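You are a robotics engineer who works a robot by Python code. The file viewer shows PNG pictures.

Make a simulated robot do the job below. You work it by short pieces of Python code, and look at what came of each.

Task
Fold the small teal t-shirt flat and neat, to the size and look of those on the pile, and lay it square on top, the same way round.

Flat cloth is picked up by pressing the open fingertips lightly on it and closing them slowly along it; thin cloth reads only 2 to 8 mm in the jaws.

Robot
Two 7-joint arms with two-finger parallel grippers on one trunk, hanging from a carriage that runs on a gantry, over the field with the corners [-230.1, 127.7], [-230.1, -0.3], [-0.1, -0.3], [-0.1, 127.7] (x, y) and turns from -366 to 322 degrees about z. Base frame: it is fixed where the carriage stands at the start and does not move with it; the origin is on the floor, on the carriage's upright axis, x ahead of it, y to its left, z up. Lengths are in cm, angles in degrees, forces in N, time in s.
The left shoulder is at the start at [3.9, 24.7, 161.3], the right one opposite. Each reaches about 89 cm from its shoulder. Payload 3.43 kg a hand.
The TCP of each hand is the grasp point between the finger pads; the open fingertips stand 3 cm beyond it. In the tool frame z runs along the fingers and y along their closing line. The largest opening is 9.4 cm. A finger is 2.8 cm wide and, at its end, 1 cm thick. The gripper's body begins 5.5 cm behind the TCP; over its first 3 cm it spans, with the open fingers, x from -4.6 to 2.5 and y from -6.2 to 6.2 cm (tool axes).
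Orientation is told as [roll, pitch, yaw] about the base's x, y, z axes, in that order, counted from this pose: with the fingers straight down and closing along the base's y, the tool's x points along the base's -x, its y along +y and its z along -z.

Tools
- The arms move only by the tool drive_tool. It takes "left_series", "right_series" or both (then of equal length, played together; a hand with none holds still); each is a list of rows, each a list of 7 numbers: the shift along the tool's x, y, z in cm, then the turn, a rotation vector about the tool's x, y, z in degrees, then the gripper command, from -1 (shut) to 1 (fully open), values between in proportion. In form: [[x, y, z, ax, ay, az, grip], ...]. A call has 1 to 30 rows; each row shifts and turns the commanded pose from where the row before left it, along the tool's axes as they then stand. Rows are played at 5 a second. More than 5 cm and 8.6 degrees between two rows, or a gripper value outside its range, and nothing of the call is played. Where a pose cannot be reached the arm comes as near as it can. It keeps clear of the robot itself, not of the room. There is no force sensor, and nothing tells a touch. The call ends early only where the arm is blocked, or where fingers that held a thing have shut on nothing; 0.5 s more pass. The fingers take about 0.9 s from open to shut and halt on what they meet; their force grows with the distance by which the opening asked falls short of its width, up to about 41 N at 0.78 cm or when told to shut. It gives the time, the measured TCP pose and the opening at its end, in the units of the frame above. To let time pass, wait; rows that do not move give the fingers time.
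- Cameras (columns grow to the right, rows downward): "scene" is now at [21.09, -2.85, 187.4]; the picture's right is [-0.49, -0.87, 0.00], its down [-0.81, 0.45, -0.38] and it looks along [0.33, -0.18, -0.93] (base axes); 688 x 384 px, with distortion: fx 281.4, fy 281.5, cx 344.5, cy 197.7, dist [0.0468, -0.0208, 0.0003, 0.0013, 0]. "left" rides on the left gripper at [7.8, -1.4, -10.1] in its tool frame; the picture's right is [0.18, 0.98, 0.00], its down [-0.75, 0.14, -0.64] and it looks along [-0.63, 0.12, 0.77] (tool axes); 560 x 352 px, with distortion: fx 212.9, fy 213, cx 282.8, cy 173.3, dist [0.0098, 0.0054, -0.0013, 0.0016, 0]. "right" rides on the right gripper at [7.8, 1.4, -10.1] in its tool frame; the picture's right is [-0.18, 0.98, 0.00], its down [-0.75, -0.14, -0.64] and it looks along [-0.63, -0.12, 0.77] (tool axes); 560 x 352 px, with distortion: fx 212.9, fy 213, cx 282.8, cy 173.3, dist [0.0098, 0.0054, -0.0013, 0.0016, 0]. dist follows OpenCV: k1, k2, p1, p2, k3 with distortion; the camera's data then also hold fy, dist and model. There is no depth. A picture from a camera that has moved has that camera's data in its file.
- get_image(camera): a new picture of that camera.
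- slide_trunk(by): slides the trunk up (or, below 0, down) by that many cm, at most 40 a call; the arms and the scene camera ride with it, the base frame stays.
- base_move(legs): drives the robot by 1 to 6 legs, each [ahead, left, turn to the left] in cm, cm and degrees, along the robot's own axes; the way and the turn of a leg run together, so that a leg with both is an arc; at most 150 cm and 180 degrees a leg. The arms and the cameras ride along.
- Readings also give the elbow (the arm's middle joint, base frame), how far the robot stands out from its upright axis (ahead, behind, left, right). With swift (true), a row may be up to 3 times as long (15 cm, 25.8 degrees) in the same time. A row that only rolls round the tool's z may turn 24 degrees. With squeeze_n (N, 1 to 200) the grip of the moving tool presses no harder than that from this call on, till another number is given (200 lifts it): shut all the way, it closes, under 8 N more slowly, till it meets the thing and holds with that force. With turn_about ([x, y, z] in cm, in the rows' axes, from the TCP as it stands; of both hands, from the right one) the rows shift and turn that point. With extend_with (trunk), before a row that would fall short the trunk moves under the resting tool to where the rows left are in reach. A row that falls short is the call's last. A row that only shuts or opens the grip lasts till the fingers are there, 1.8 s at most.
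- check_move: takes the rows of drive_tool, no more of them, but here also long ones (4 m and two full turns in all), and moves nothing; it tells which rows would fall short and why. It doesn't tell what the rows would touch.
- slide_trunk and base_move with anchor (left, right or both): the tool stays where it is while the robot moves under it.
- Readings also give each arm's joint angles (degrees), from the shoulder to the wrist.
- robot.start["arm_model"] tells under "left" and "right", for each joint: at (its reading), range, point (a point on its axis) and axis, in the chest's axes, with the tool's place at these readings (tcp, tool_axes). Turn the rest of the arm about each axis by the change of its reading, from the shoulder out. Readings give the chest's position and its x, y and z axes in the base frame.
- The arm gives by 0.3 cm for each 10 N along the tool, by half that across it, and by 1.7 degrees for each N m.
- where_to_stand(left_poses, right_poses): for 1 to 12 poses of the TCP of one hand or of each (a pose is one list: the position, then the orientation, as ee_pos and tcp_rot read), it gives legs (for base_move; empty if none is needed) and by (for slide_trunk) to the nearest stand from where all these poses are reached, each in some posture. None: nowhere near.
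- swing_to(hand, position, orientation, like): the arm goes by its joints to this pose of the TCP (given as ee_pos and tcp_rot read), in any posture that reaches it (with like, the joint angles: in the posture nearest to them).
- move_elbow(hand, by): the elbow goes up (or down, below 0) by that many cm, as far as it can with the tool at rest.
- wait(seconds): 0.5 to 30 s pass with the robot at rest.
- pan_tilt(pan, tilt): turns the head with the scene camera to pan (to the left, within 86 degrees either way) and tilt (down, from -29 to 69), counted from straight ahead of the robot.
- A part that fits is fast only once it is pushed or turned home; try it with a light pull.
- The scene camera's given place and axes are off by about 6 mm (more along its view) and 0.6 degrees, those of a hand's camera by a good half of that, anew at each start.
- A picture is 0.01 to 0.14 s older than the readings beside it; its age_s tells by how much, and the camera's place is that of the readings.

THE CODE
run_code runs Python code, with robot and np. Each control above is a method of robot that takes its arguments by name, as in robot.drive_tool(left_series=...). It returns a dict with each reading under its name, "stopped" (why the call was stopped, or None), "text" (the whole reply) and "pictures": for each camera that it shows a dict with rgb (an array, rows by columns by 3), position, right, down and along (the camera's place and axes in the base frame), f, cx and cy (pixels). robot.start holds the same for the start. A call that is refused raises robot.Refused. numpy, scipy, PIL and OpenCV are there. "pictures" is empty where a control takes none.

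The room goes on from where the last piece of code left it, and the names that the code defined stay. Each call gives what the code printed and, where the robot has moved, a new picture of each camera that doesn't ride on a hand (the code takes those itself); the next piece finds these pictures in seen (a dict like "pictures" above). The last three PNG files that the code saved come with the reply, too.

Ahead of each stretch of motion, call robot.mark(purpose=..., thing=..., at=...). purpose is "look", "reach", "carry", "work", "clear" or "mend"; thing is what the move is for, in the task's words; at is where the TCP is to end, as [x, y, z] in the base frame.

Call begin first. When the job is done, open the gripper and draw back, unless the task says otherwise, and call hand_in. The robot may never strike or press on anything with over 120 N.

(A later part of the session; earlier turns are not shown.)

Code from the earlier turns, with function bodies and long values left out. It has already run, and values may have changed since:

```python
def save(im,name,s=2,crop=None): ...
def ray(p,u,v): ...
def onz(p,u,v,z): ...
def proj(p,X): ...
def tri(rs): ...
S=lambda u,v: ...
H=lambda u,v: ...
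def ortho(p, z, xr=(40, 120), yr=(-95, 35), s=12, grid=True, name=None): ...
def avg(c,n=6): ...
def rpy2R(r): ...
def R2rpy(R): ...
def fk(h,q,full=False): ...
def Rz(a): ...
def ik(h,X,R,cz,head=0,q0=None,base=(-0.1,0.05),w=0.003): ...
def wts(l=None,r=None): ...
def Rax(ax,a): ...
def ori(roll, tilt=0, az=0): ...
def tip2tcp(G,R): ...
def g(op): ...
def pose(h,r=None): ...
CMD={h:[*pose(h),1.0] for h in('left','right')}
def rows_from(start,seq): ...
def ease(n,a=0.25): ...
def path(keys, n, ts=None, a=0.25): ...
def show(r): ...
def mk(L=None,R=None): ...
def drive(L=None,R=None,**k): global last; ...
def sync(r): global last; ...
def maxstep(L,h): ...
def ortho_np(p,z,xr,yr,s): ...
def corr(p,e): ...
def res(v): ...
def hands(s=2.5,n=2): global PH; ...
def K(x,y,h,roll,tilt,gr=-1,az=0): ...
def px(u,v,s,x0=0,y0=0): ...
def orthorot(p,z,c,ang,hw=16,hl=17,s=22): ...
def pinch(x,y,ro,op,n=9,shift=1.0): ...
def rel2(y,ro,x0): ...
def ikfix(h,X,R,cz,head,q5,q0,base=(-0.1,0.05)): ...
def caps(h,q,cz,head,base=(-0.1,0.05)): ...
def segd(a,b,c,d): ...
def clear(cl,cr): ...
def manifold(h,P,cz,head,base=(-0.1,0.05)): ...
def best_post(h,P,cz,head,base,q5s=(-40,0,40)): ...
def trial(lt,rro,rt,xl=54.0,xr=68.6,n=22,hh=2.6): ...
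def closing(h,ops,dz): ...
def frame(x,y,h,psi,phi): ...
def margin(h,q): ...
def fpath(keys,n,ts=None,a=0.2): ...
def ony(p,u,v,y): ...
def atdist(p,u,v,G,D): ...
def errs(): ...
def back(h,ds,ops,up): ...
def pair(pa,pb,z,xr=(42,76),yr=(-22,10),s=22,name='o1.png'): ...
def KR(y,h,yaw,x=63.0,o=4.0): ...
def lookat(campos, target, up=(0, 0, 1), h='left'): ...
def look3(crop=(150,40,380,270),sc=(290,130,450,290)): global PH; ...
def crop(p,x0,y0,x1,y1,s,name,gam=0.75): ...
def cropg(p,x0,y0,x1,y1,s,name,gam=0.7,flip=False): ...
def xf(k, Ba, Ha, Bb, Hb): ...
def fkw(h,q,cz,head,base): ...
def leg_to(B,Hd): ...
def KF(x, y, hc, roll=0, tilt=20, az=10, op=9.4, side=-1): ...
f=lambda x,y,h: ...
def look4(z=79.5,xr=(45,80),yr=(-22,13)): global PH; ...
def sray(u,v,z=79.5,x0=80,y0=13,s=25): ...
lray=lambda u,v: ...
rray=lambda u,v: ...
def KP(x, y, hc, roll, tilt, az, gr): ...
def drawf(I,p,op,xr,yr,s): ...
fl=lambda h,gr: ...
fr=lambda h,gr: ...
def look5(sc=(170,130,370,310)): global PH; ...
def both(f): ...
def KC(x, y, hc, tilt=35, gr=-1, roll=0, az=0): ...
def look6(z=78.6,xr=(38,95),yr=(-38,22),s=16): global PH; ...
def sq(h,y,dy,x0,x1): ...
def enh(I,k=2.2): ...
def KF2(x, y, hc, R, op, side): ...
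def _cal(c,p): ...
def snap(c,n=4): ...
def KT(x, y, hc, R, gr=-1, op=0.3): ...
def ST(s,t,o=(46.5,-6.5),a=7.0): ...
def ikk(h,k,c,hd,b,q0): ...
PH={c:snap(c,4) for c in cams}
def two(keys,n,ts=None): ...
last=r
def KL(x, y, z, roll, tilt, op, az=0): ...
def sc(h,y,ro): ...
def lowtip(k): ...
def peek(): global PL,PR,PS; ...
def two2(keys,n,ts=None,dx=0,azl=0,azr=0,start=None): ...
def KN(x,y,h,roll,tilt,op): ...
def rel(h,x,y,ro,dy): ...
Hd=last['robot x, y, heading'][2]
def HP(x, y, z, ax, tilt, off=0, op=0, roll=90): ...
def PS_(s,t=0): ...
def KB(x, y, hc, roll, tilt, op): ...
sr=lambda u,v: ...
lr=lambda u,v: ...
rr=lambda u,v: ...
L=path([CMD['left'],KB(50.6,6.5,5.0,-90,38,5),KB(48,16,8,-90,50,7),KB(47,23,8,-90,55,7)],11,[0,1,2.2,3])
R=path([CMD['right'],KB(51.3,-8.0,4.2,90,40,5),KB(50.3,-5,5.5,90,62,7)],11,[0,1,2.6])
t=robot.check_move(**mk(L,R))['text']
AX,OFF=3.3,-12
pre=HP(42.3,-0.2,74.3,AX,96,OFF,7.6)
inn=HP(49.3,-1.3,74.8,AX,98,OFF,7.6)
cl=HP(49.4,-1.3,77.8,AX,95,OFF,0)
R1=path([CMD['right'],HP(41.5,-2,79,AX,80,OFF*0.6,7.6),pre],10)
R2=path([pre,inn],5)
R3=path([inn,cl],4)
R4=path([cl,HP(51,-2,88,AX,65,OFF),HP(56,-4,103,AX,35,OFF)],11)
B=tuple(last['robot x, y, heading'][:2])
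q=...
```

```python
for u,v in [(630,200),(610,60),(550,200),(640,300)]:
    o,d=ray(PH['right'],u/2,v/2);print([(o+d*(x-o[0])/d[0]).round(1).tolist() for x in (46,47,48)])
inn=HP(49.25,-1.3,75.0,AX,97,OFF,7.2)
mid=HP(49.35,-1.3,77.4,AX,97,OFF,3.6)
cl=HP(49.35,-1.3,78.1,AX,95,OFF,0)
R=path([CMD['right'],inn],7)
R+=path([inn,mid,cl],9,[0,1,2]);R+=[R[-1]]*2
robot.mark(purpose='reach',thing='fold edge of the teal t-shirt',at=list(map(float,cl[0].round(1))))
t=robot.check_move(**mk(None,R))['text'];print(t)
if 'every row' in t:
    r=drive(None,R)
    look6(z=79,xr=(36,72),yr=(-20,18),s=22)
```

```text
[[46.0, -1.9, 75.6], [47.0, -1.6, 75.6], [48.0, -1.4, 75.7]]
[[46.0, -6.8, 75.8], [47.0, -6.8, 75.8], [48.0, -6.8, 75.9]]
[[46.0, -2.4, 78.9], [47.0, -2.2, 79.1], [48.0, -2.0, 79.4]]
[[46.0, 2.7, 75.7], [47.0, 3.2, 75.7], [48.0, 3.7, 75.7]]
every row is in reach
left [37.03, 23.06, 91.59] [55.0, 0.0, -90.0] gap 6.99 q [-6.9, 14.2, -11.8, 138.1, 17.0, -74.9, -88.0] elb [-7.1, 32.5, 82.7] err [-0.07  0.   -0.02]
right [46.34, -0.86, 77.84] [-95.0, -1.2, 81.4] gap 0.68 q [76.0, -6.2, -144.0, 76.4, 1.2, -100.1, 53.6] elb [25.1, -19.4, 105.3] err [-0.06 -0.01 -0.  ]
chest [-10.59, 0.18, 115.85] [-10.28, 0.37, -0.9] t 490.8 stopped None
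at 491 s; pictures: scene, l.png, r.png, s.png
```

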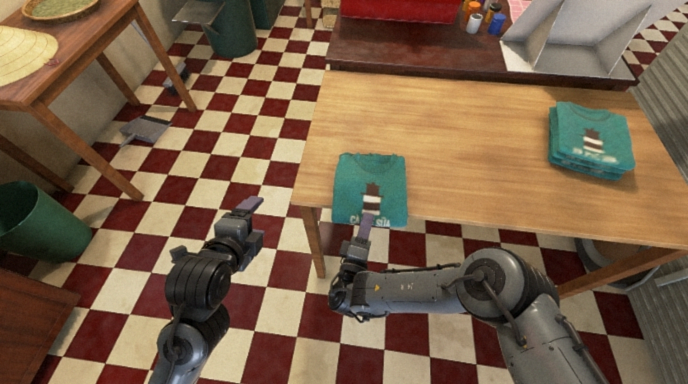

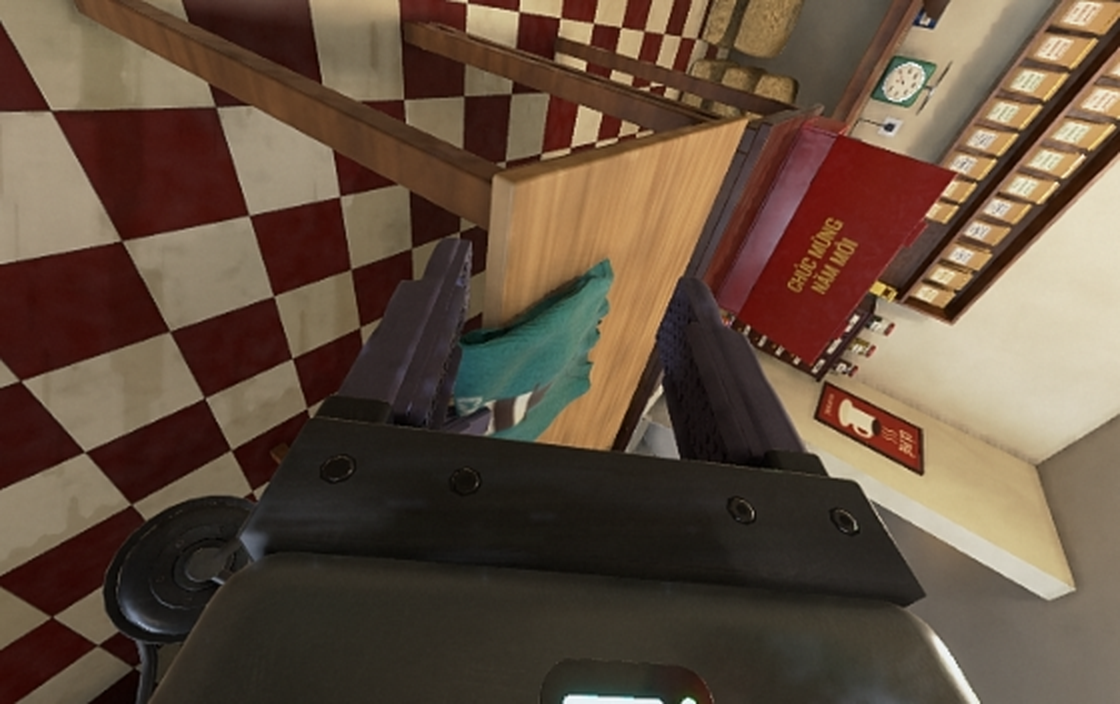

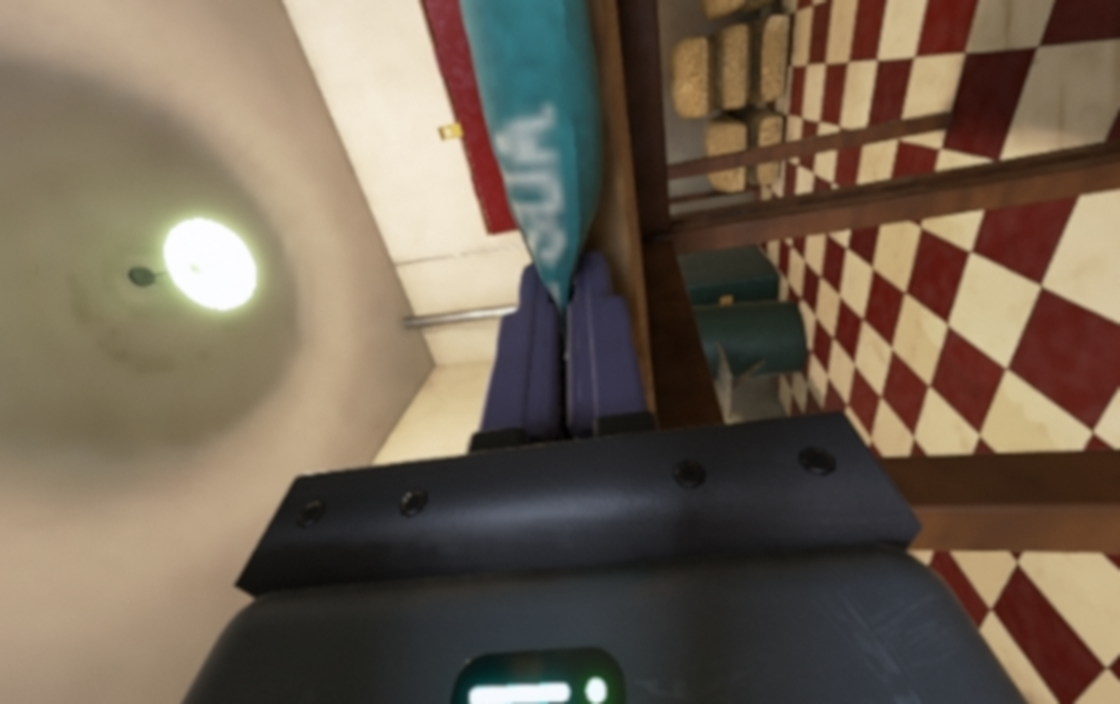

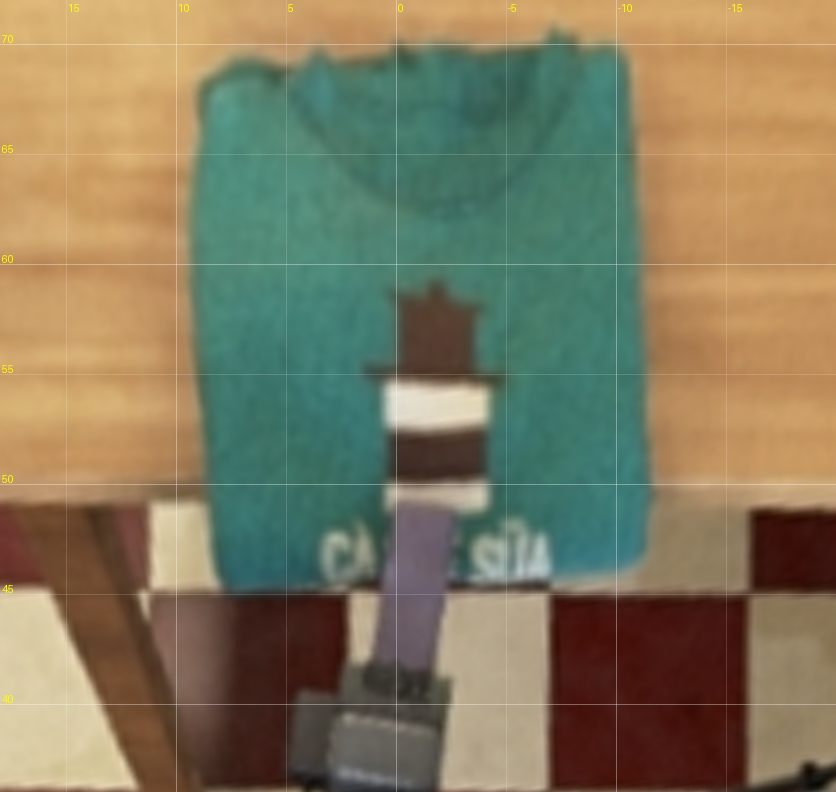

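```python
k1=HP(49.6,-1.3,82.0,AX,82,OFF);k2=HP(52.5,-1.1,90.5,AX,60,OFF)
R=path([CMD['right'],k1,k2],14,[0,1,2.6])
robot.mark(purpose='carry',thing='folded teal t-shirt',at=list(map(float,k2[0].round(1))))
t=robot.check_move(**mk(None,R))['text'];print(t,maxstep(R,'right'))
if 'every row' in t:
    r=drive(None,R)
    look6(z=79,xr=(36,72),yr=(-20,18),s=22)
```

```text
every row is in reach (np.float64(1.57), np.float64(3.17))
left [37.02, 23.07, 91.59] [55.0, 0.0, -90.0] gap 6.99 q [-6.9, 14.2, -11.8, 138.1, 17.0, -74.9, -88.0] elb [-7.1, 32.5, 82.7] err [-0.08  0.01 -0.02]
right [49.86, -0.68, 91.86] [-60.6, 6.0, 83.0] gap 0.68 q [58.4, 16.4, -73.2, 97.3, -21.3, -89.0, 2.9] elb [21.9, -31.5, 99.2] err [-0.07 -0.06 -0.11]
chest [-10.6, 0.18, 115.85] [-10.28, 0.37, -0.9] t 493.9 stopped None
at 494 s; pictures: scene, l.png, r.png, s.png
```

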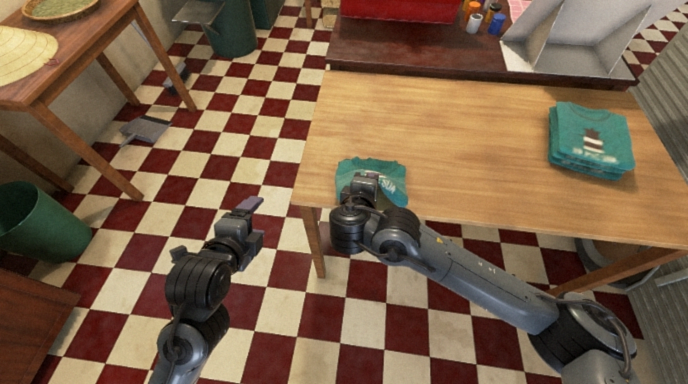

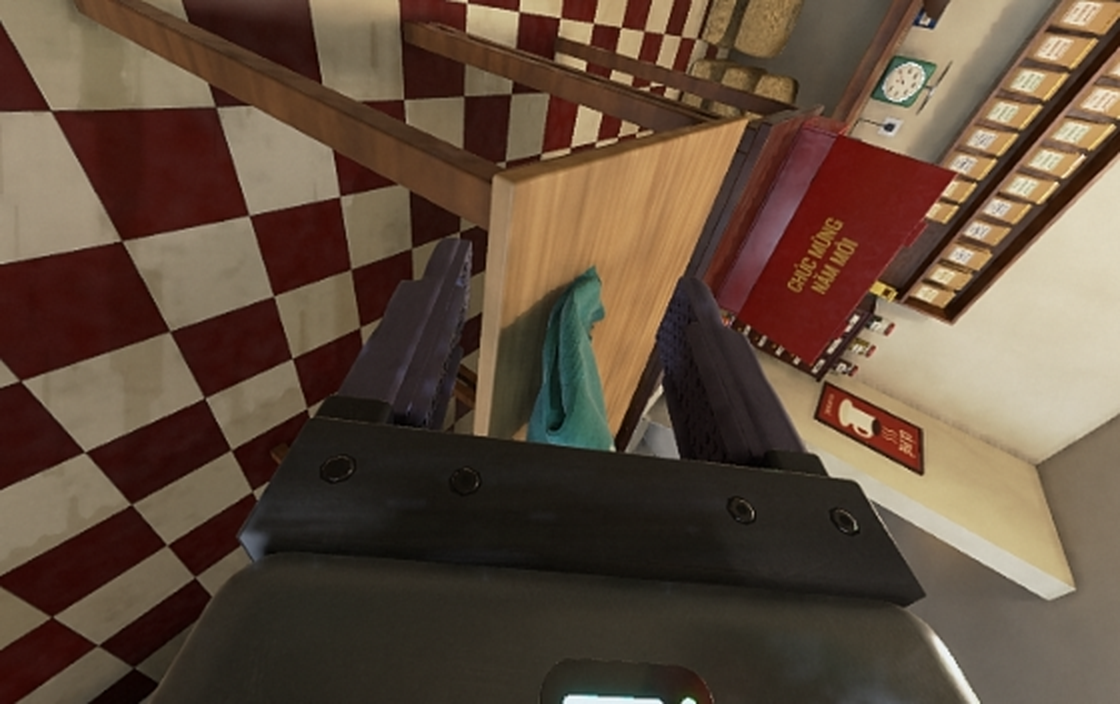

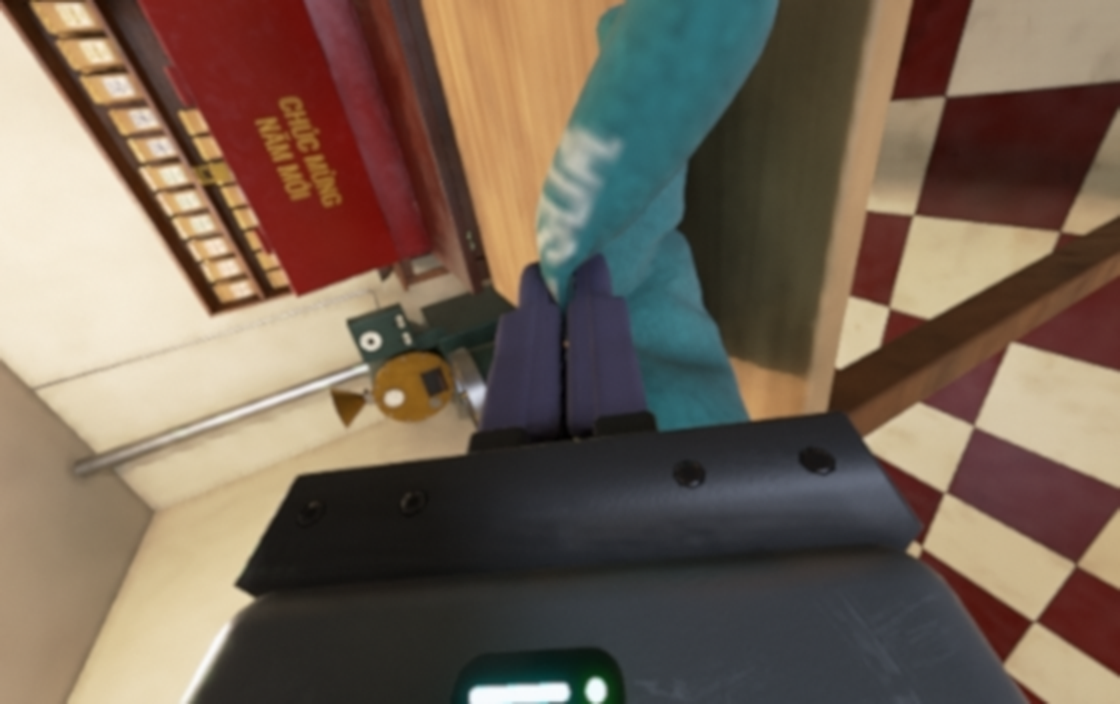

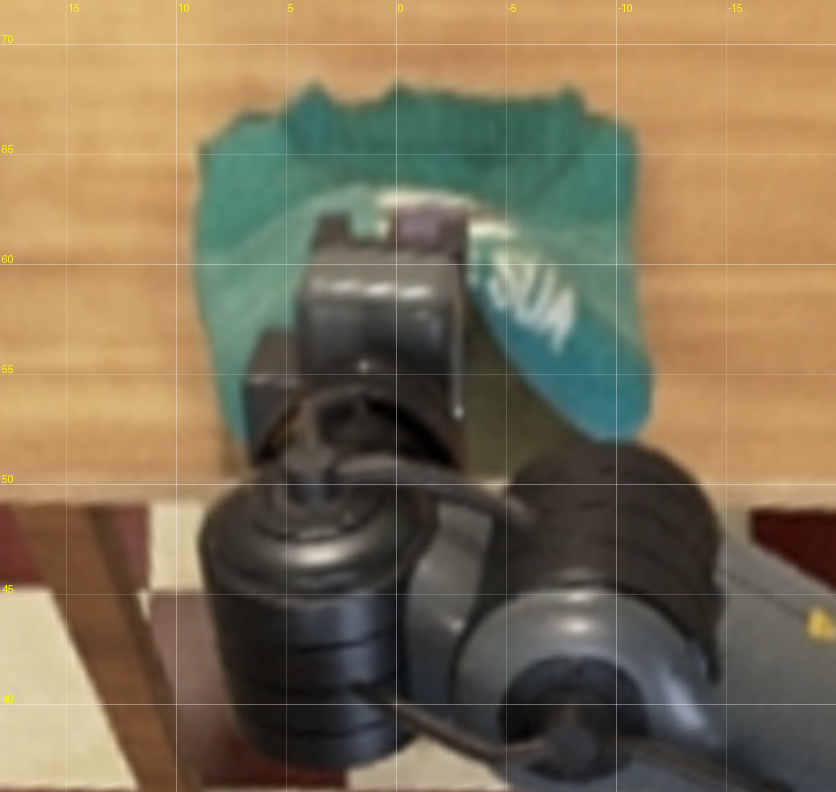

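```python
k1=HP(56.5,-1.0,96.0,AX,42,OFF);k2=HP(59.0,-1.0,101.5,AX,36,OFF)
R=path([CMD['right'],k1,k2],13,[0,1.2,2.1])
robot.mark(purpose='carry',thing='folded teal t-shirt',at=list(map(float,k2[0].round(1))))
t=robot.check_move(**mk(None,R))['text'];print(t,maxstep(R,'right'))
if 'every row' in t:
    r=drive(None,R)
    look6(z=79,xr=(40,85),yr=(-20,18),s=20)
```

```text
every row is in reach (np.float64(1.41), np.float64(3.0))
left [37.03, 23.07, 91.59] [55.0, 0.0, -90.0] gap 6.99 q [-6.9, 14.3, -11.8, 138.2, 17.0, -74.9, -88.0] elb [-7.1, 32.5, 82.7] err [-0.07  0.01 -0.02]
right [57.2, -0.51, 103.9] [-36.6, 9.8, 86.3] gap 0.68 q [59.3, -10.2, -27.0, 71.4, -32.3, -102.8, -32.9] elb [23.1, -17.4, 101.4] err [-0.04 -0.03  0.03]
chest [-10.59, 0.18, 115.85] [-10.29, 0.37, -0.9] t 497.1 stopped None
at 498 s; pictures: scene, l.png, r.png, s.png
```

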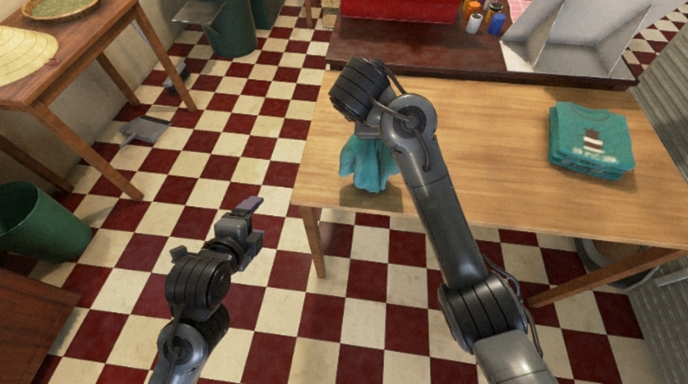

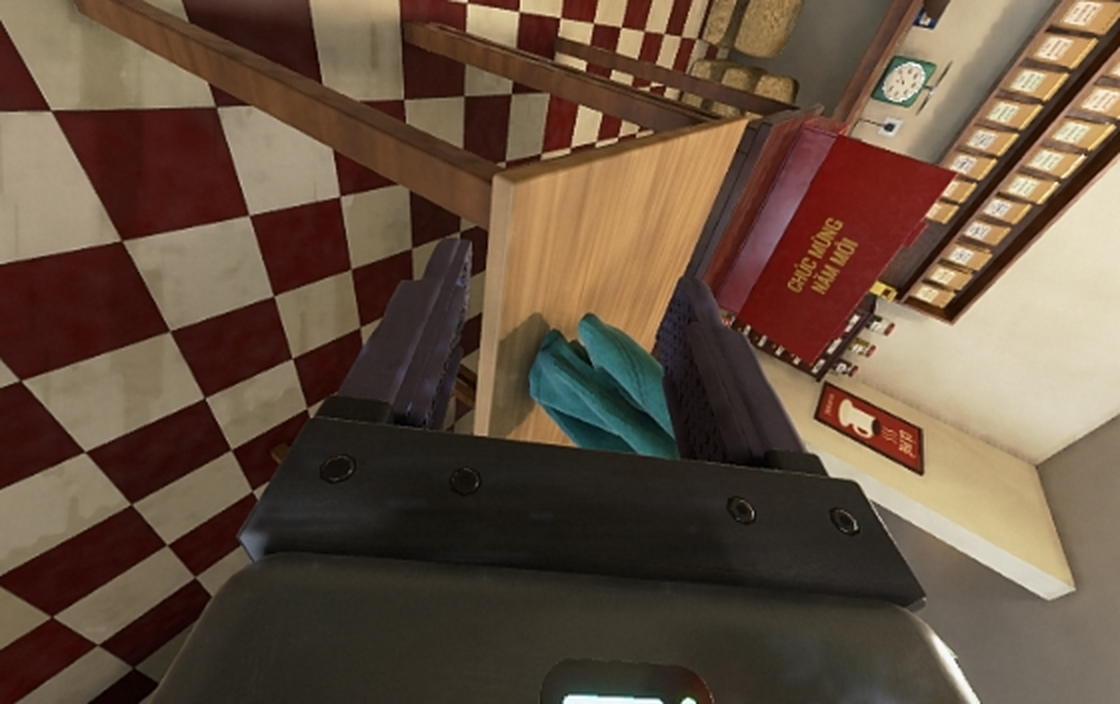

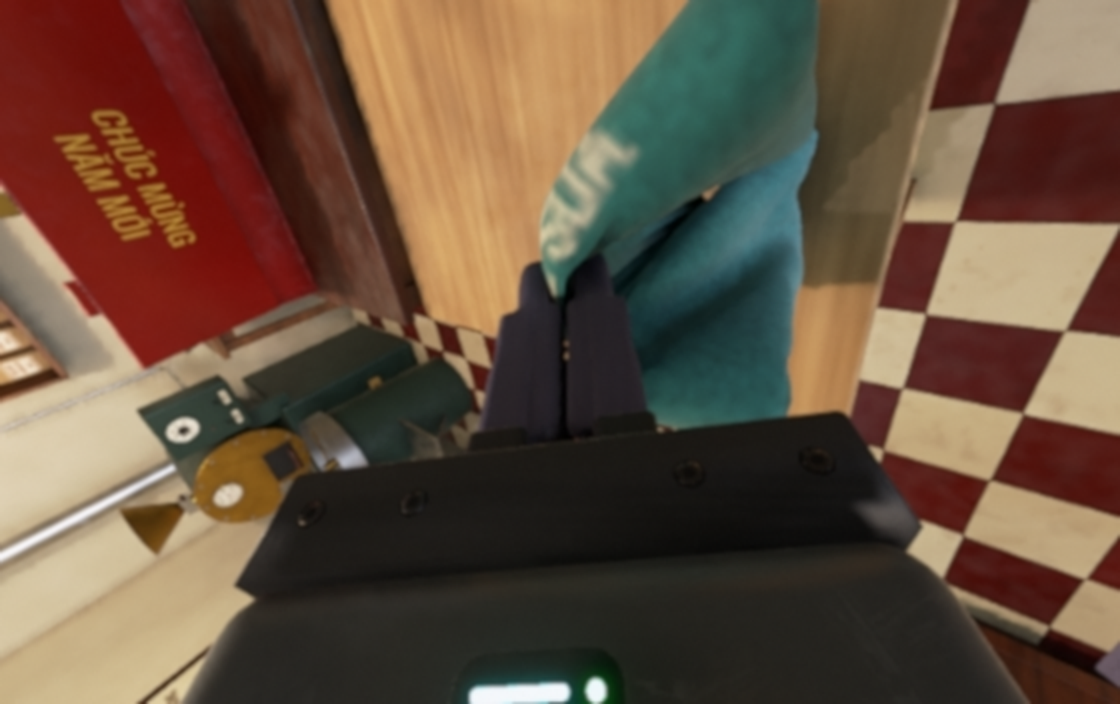

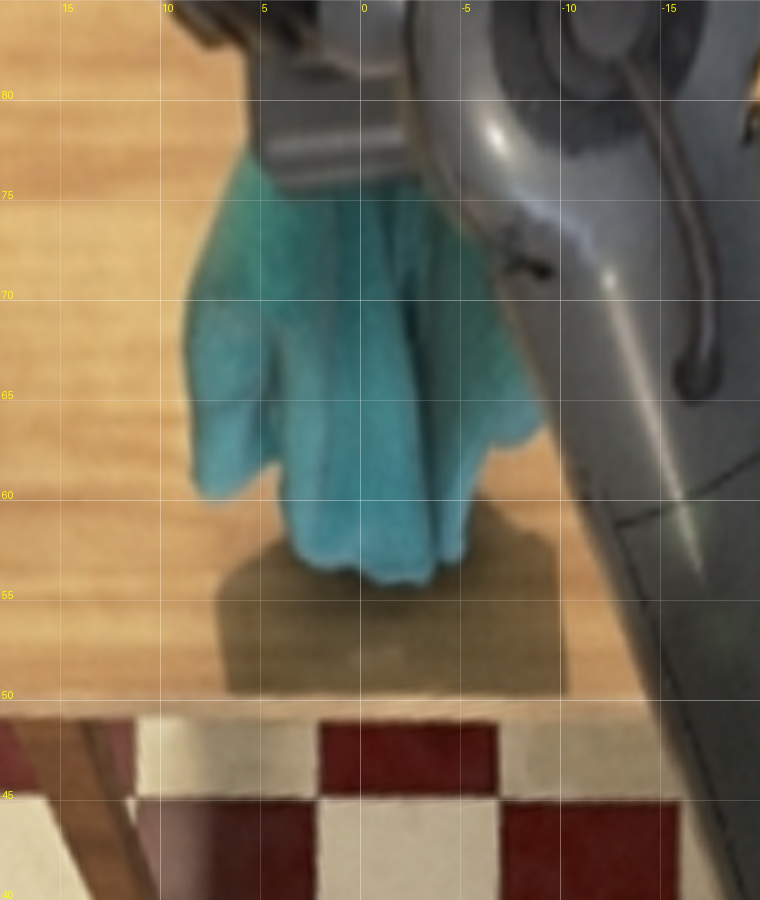

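```python
PS=snap('scene',8);PL=snap('left',6);PR=snap('right',6)
cropg(PS,330,120,415,210,11,'s.png',0.65)
cropg(PL,250,140,350,235,10,'l.png',0.55)
cropg(PR,260,0,430,225,4.5,'r.png',0.6)
```

```text
at 498 s; pictures: s.png, l.png, r.png
```

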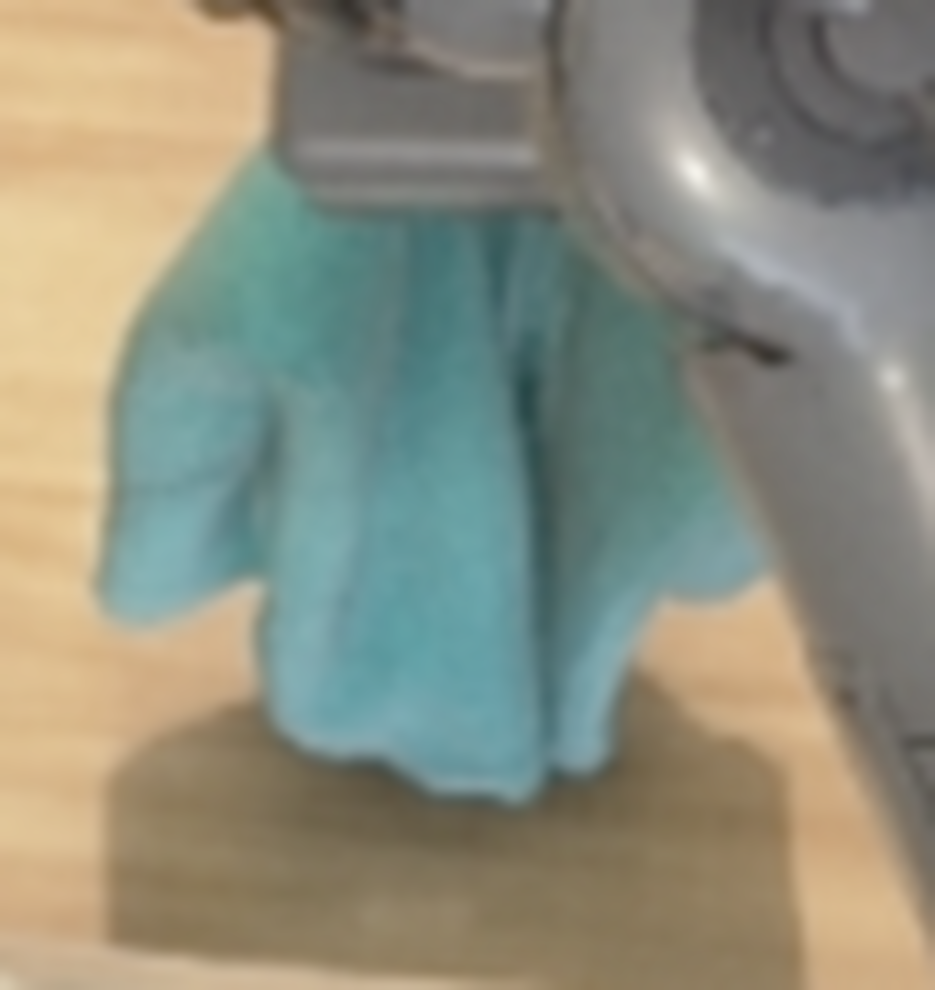

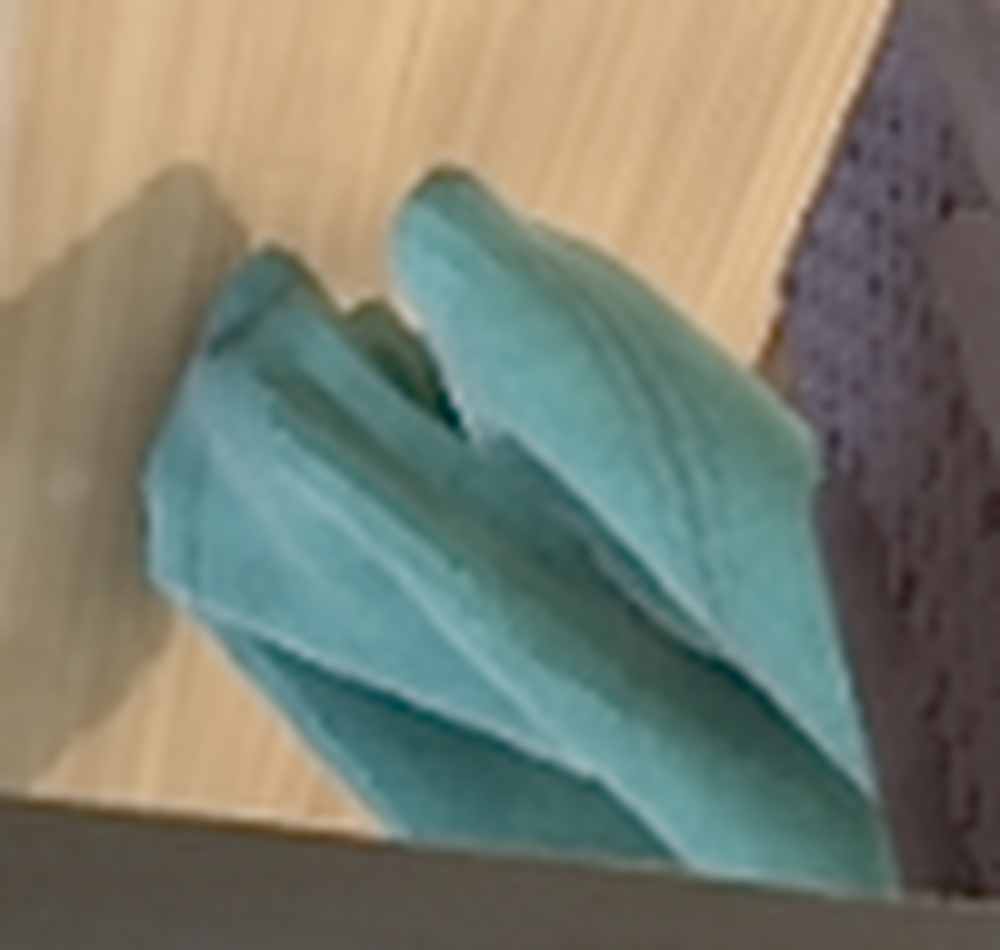

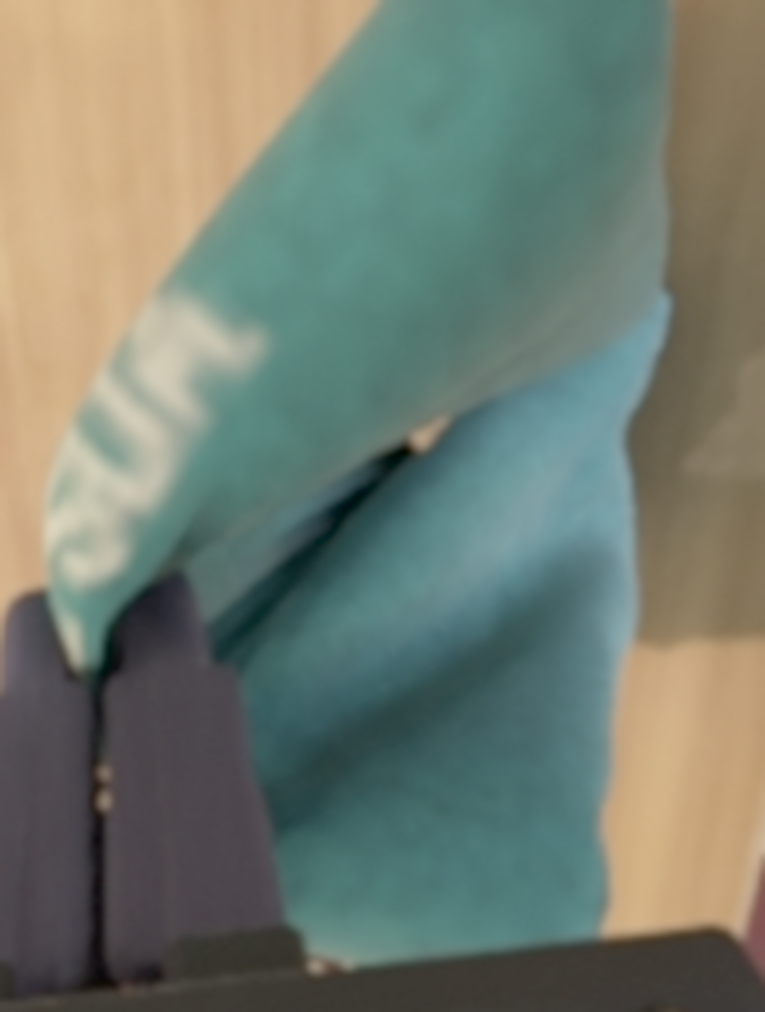

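```python
k1=HP(60.0,-1.0,99.3,AX,38,OFF);k2=HP(55.5,-1.0,96.5,AX,42,OFF);k3=HP(52.5,-1.1,92.5,AX,52,OFF)
R=path([CMD['right'],k1,k2,k3],15,[0,0.7,2,3.1])
robot.mark(purpose='mend',thing='folded teal t-shirt',at=list(map(float,k3[0].round(1))))
t=robot.check_move(**mk(None,R))['text'];print(t,maxstep(R,'right'))
def peek2():
    global PS,PL,PR,PH
    PS=snap('scene',8);PL=snap('left',6);PR=snap('right',6);PH=dict(scene=PS,left=PL,right=PR)
    enh(ortho(PS,79,(40,80),(-20,18),22),1.4).save('s.png')
    cropg(PL,225,115,350,235,7,'l.png',0.6)
    save(PR['rgb'],'r.png',1.6)
if 'every row' in t:
    r=drive(None,R);peek2()
```

```text
every row is in reach (np.float64(1.33), np.float64(2.33))
left [37.03, 23.07, 91.59] [55.0, 0.0, -90.0] gap 6.99 q [-6.9, 14.2, -11.8, 138.2, 17.0, -74.9, -88.0] elb [-7.1, 32.5, 82.7] err [-0.07  0.01 -0.02]
right [50.11, -0.64, 94.28] [-52.4, 7.4, 83.8] gap 0.68 q [49.4, 9.3, -53.9, 95.8, -28.5, -94.4, -9.8] elb [20.0, -27.8, 95.2] err [-0.05 -0.03 -0.03]
chest [-10.59, 0.18, 115.85] [-10.28, 0.37, -0.9] t 501.3 stopped None
at 501 s; pictures: scene, s.png, l.png, r.png
```

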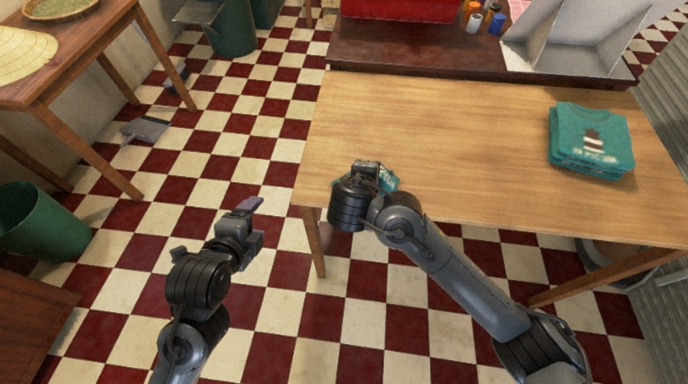

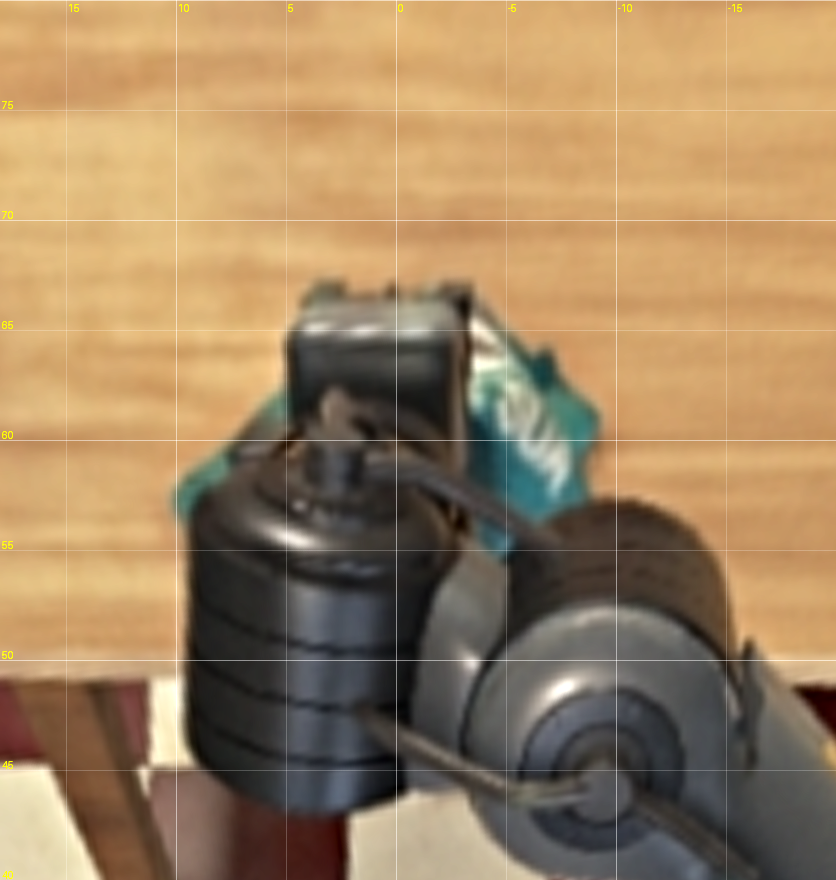

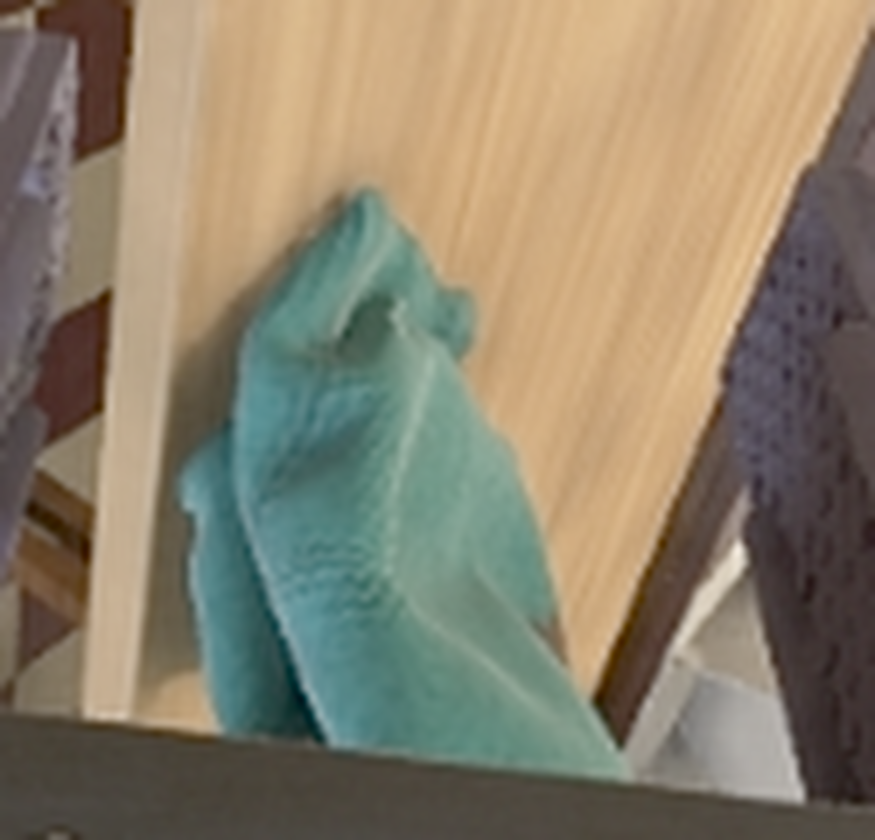

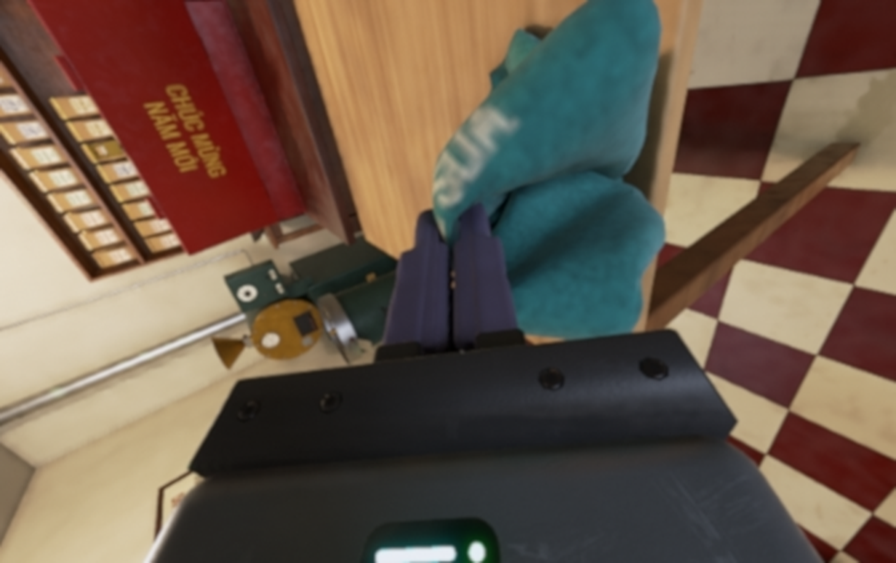

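```python
ks=[HP(56.5,-1.0,98.5,AX,44,OFF),HP(61,-1.2,103,AX,42,OFF),HP(71.5,-1.5,103,AX,52,OFF)]
R=path([CMD['right']]+ks,16,[0,1,1.9,3.4])
robot.mark(purpose='mend',thing='folded teal t-shirt',at=list(map(float,ks[-1][0].round(1))))
t=robot.check_move(**mk(None,R))['text'];print(t,maxstep(R,'right'))
if 'every row' in t:
    r=drive(None,R);peek2()
    cropg(PS,330,90,425,190,9,'s.png',0.65);save(PL['rgb'],'l.png',1.6)
```

```text
every row is in reach (np.float64(2.17), np.float64(2.1))
left [37.03, 23.06, 91.59] [55.0, 0.0, -90.0] gap 6.99 q [-6.9, 14.3, -11.8, 138.1, 17.0, -74.9, -88.0] elb [-7.1, 32.5, 82.7] err [-0.07  0.   -0.02]
right [69.12, -1.03, 104.81] [-52.5, 7.4, 83.8] gap 0.68 q [75.5, -6.0, -47.3, 44.8, -20.3, -70.4, -28.1] elb [26.1, -19.0, 109.5] err [-0.04 -0.02  0.  ]
chest [-10.59, 0.17, 115.85] [-10.28, 0.37, -0.9] t 505.0 stopped None
at 506 s; pictures: scene, r.png, s.png, l.png
```

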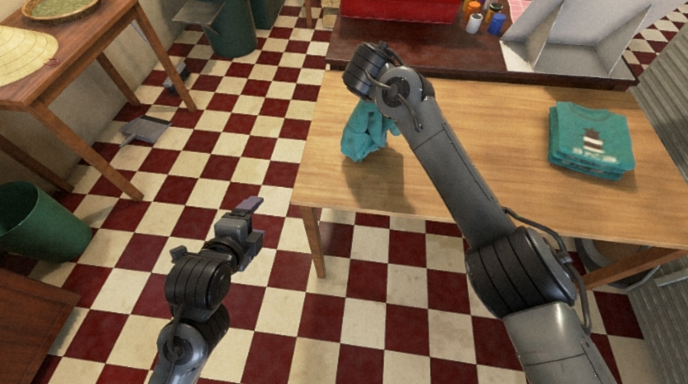

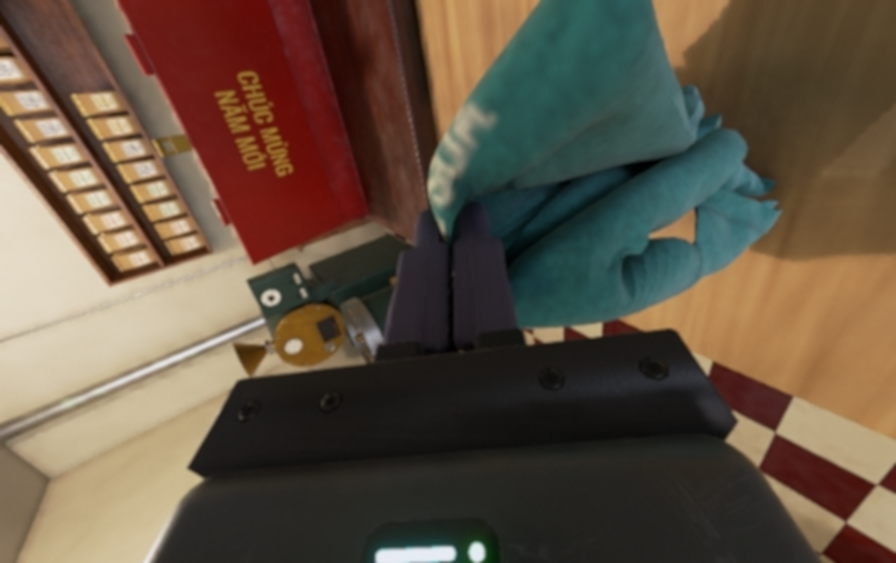

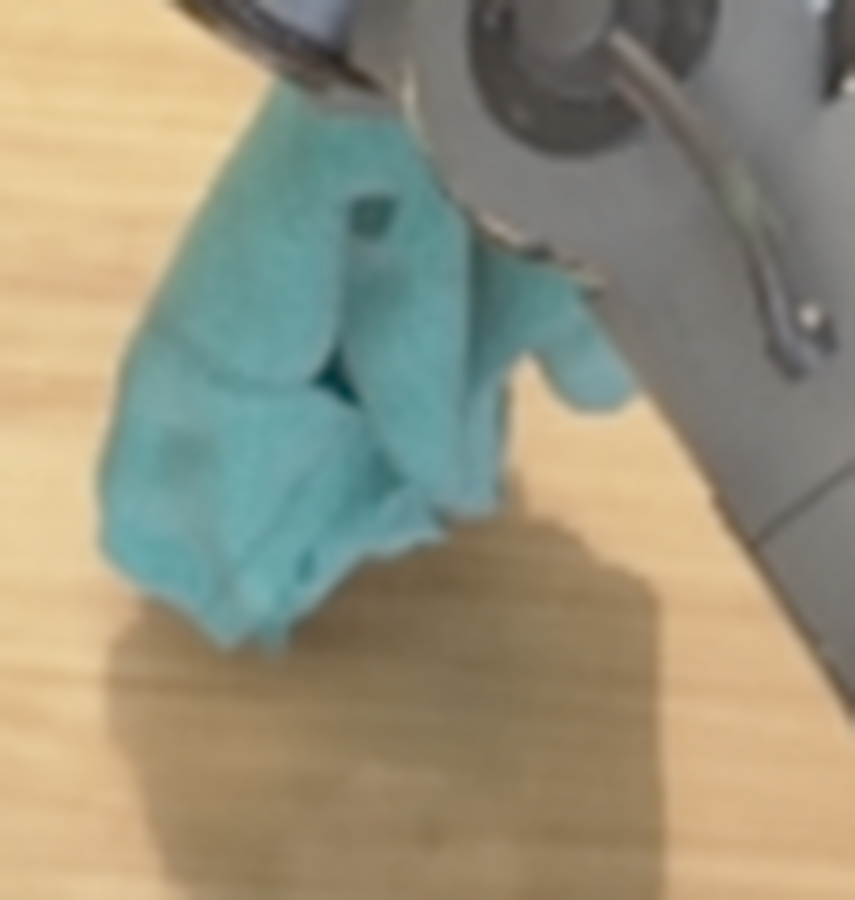

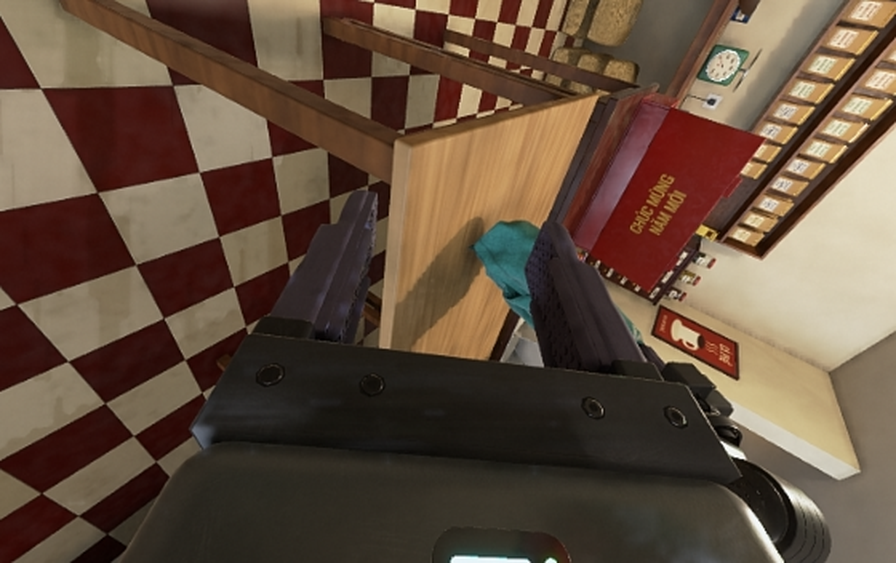

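```python
k=HP(72.5,-1.5,107.5,AX,52,OFF)
R=path([CMD['right'],k],6)
robot.mark(purpose='mend',thing='teal t-shirt',at=list(map(float,k[0].round(1))))
t=robot.check_move(**mk(None,R))['text'];print(t,maxstep(R,'right'))
if 'every row' in t:
    r=drive(None,R);peek2()
    cropg(PS,330,80,425,180,9,'s.png',0.65);save(PL['rgb'],'l.png',1.6)
```

```text
every row is in reach (np.float64(0.94), np.float64(0.0))
left [37.02, 23.06, 91.58] [55.0, 0.0, -90.0] gap 6.99 q [-6.9, 14.3, -11.8, 138.1, 17.0, -74.9, -88.0] elb [-7.1, 32.5, 82.7] err [-0.08  0.   -0.03]
right [70.13, -1.02, 109.27] [-52.5, 7.4, 83.8] gap 0.68 q [81.2, -8.9, -43.9, 37.9, -21.1, -69.8, -30.9] elb [26.3, -17.5, 113.0] err [-0.03 -0.01 -0.04]
chest [-10.6, 0.17, 115.85] [-10.28, 0.37, -0.9] t 507.2 stopped None
at 509 s; pictures: scene, r.png, s.png, l.png
```

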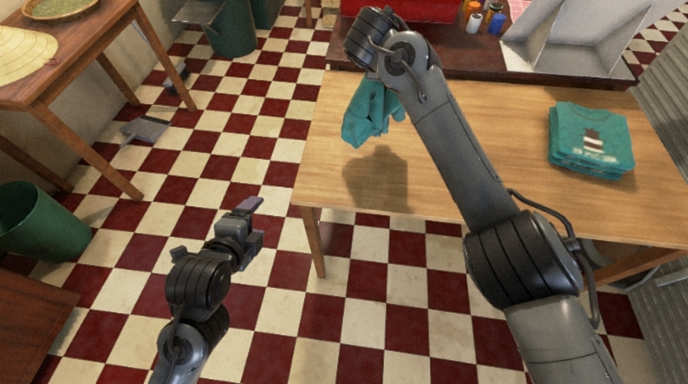

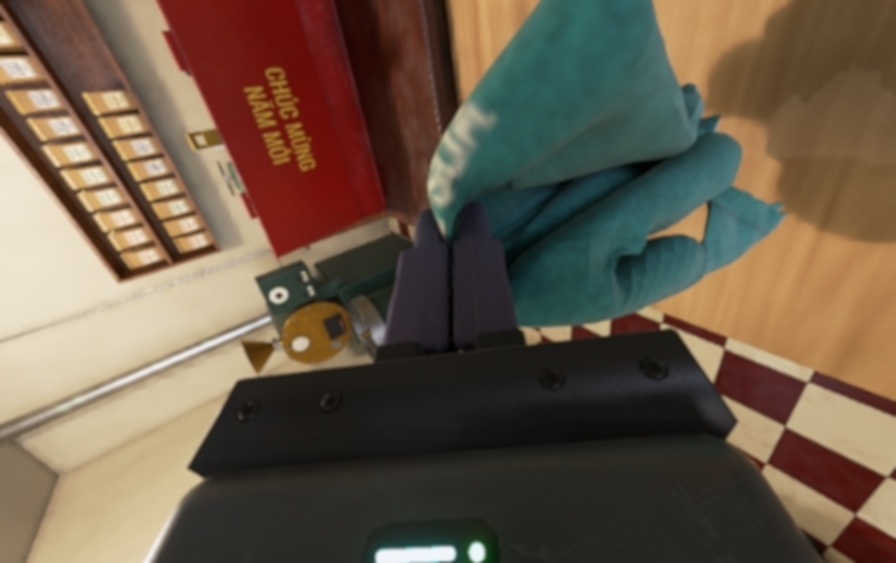

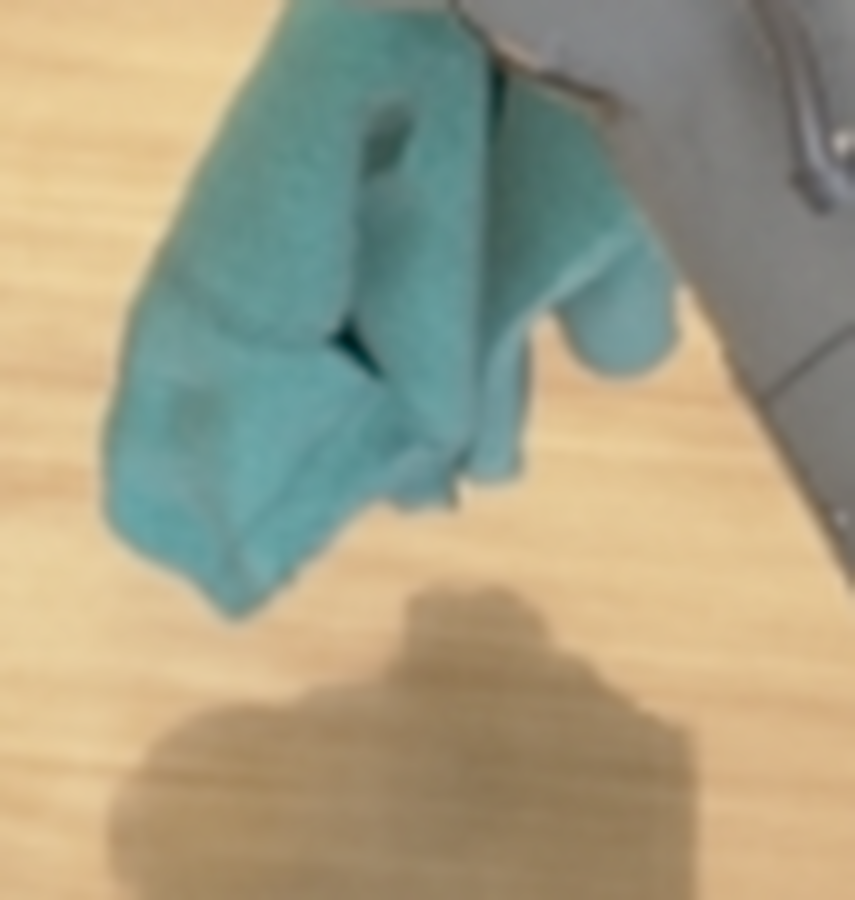

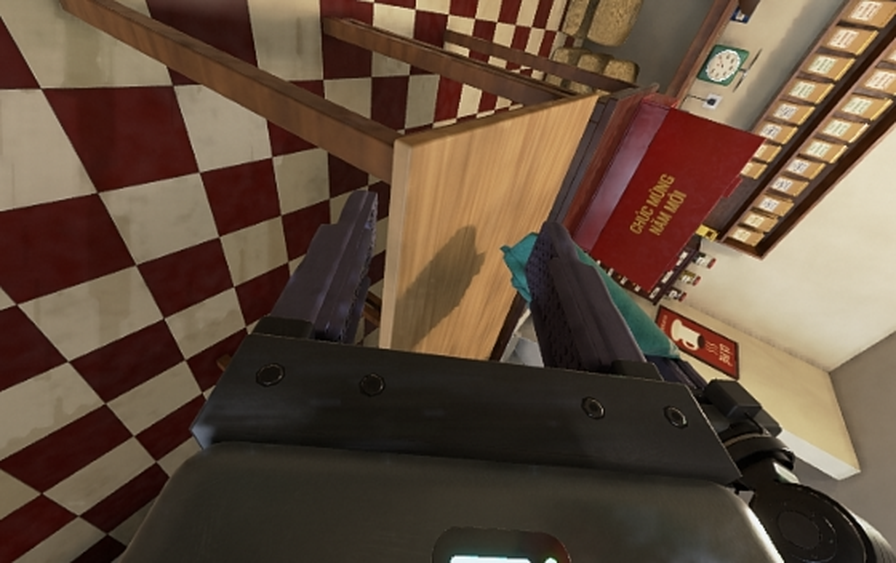

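```python
ks=[HP(72.3,-1.5,102.5,AX,52,OFF),HP(66.5,-1.4,98.0,AX,48,OFF),HP(59.5,-1.3,91,AX,50,OFF),HP(54,-1.2,83,AX,58,OFF),HP(52.0,-1.2,79.8,AX,62,OFF)]
R=path([CMD['right']]+ks,24,[0,0.8,1.9,3.3,4.7,5.4])
robot.mark(purpose='mend',thing='teal t-shirt',at=list(map(float,ks[-1][0].round(1))))
t=robot.check_move(**mk(None,R))['text'];print(t,maxstep(R,'right'))
if 'every row' in t:
    r=drive(None,R);peek2()
```

```text
every row is in reach (np.float64(2.1), np.float64(1.59))
left [37.04, 23.07, 91.59] [55.0, 0.0, -90.0] gap 6.99 q [-6.9, 14.2, -11.8, 138.1, 17.0, -74.9, -88.0] elb [-7.1, 32.5, 82.7] err [-0.06  0.01 -0.02]
right [49.37, -0.79, 81.16] [-62.4, 5.4, 82.7] gap 0.65 q [63.3, 15.8, -98.1, 89.0, 0.3, -81.5, 5.9] elb [22.7, -31.1, 100.4] err [-0.01 -0.06 -0.02]
chest [-10.58, 0.18, 115.85] [-10.28, 0.37, -0.9] t 514.6 stopped None
at 517 s; pictures: scene, s.png, l.png, r.png
```

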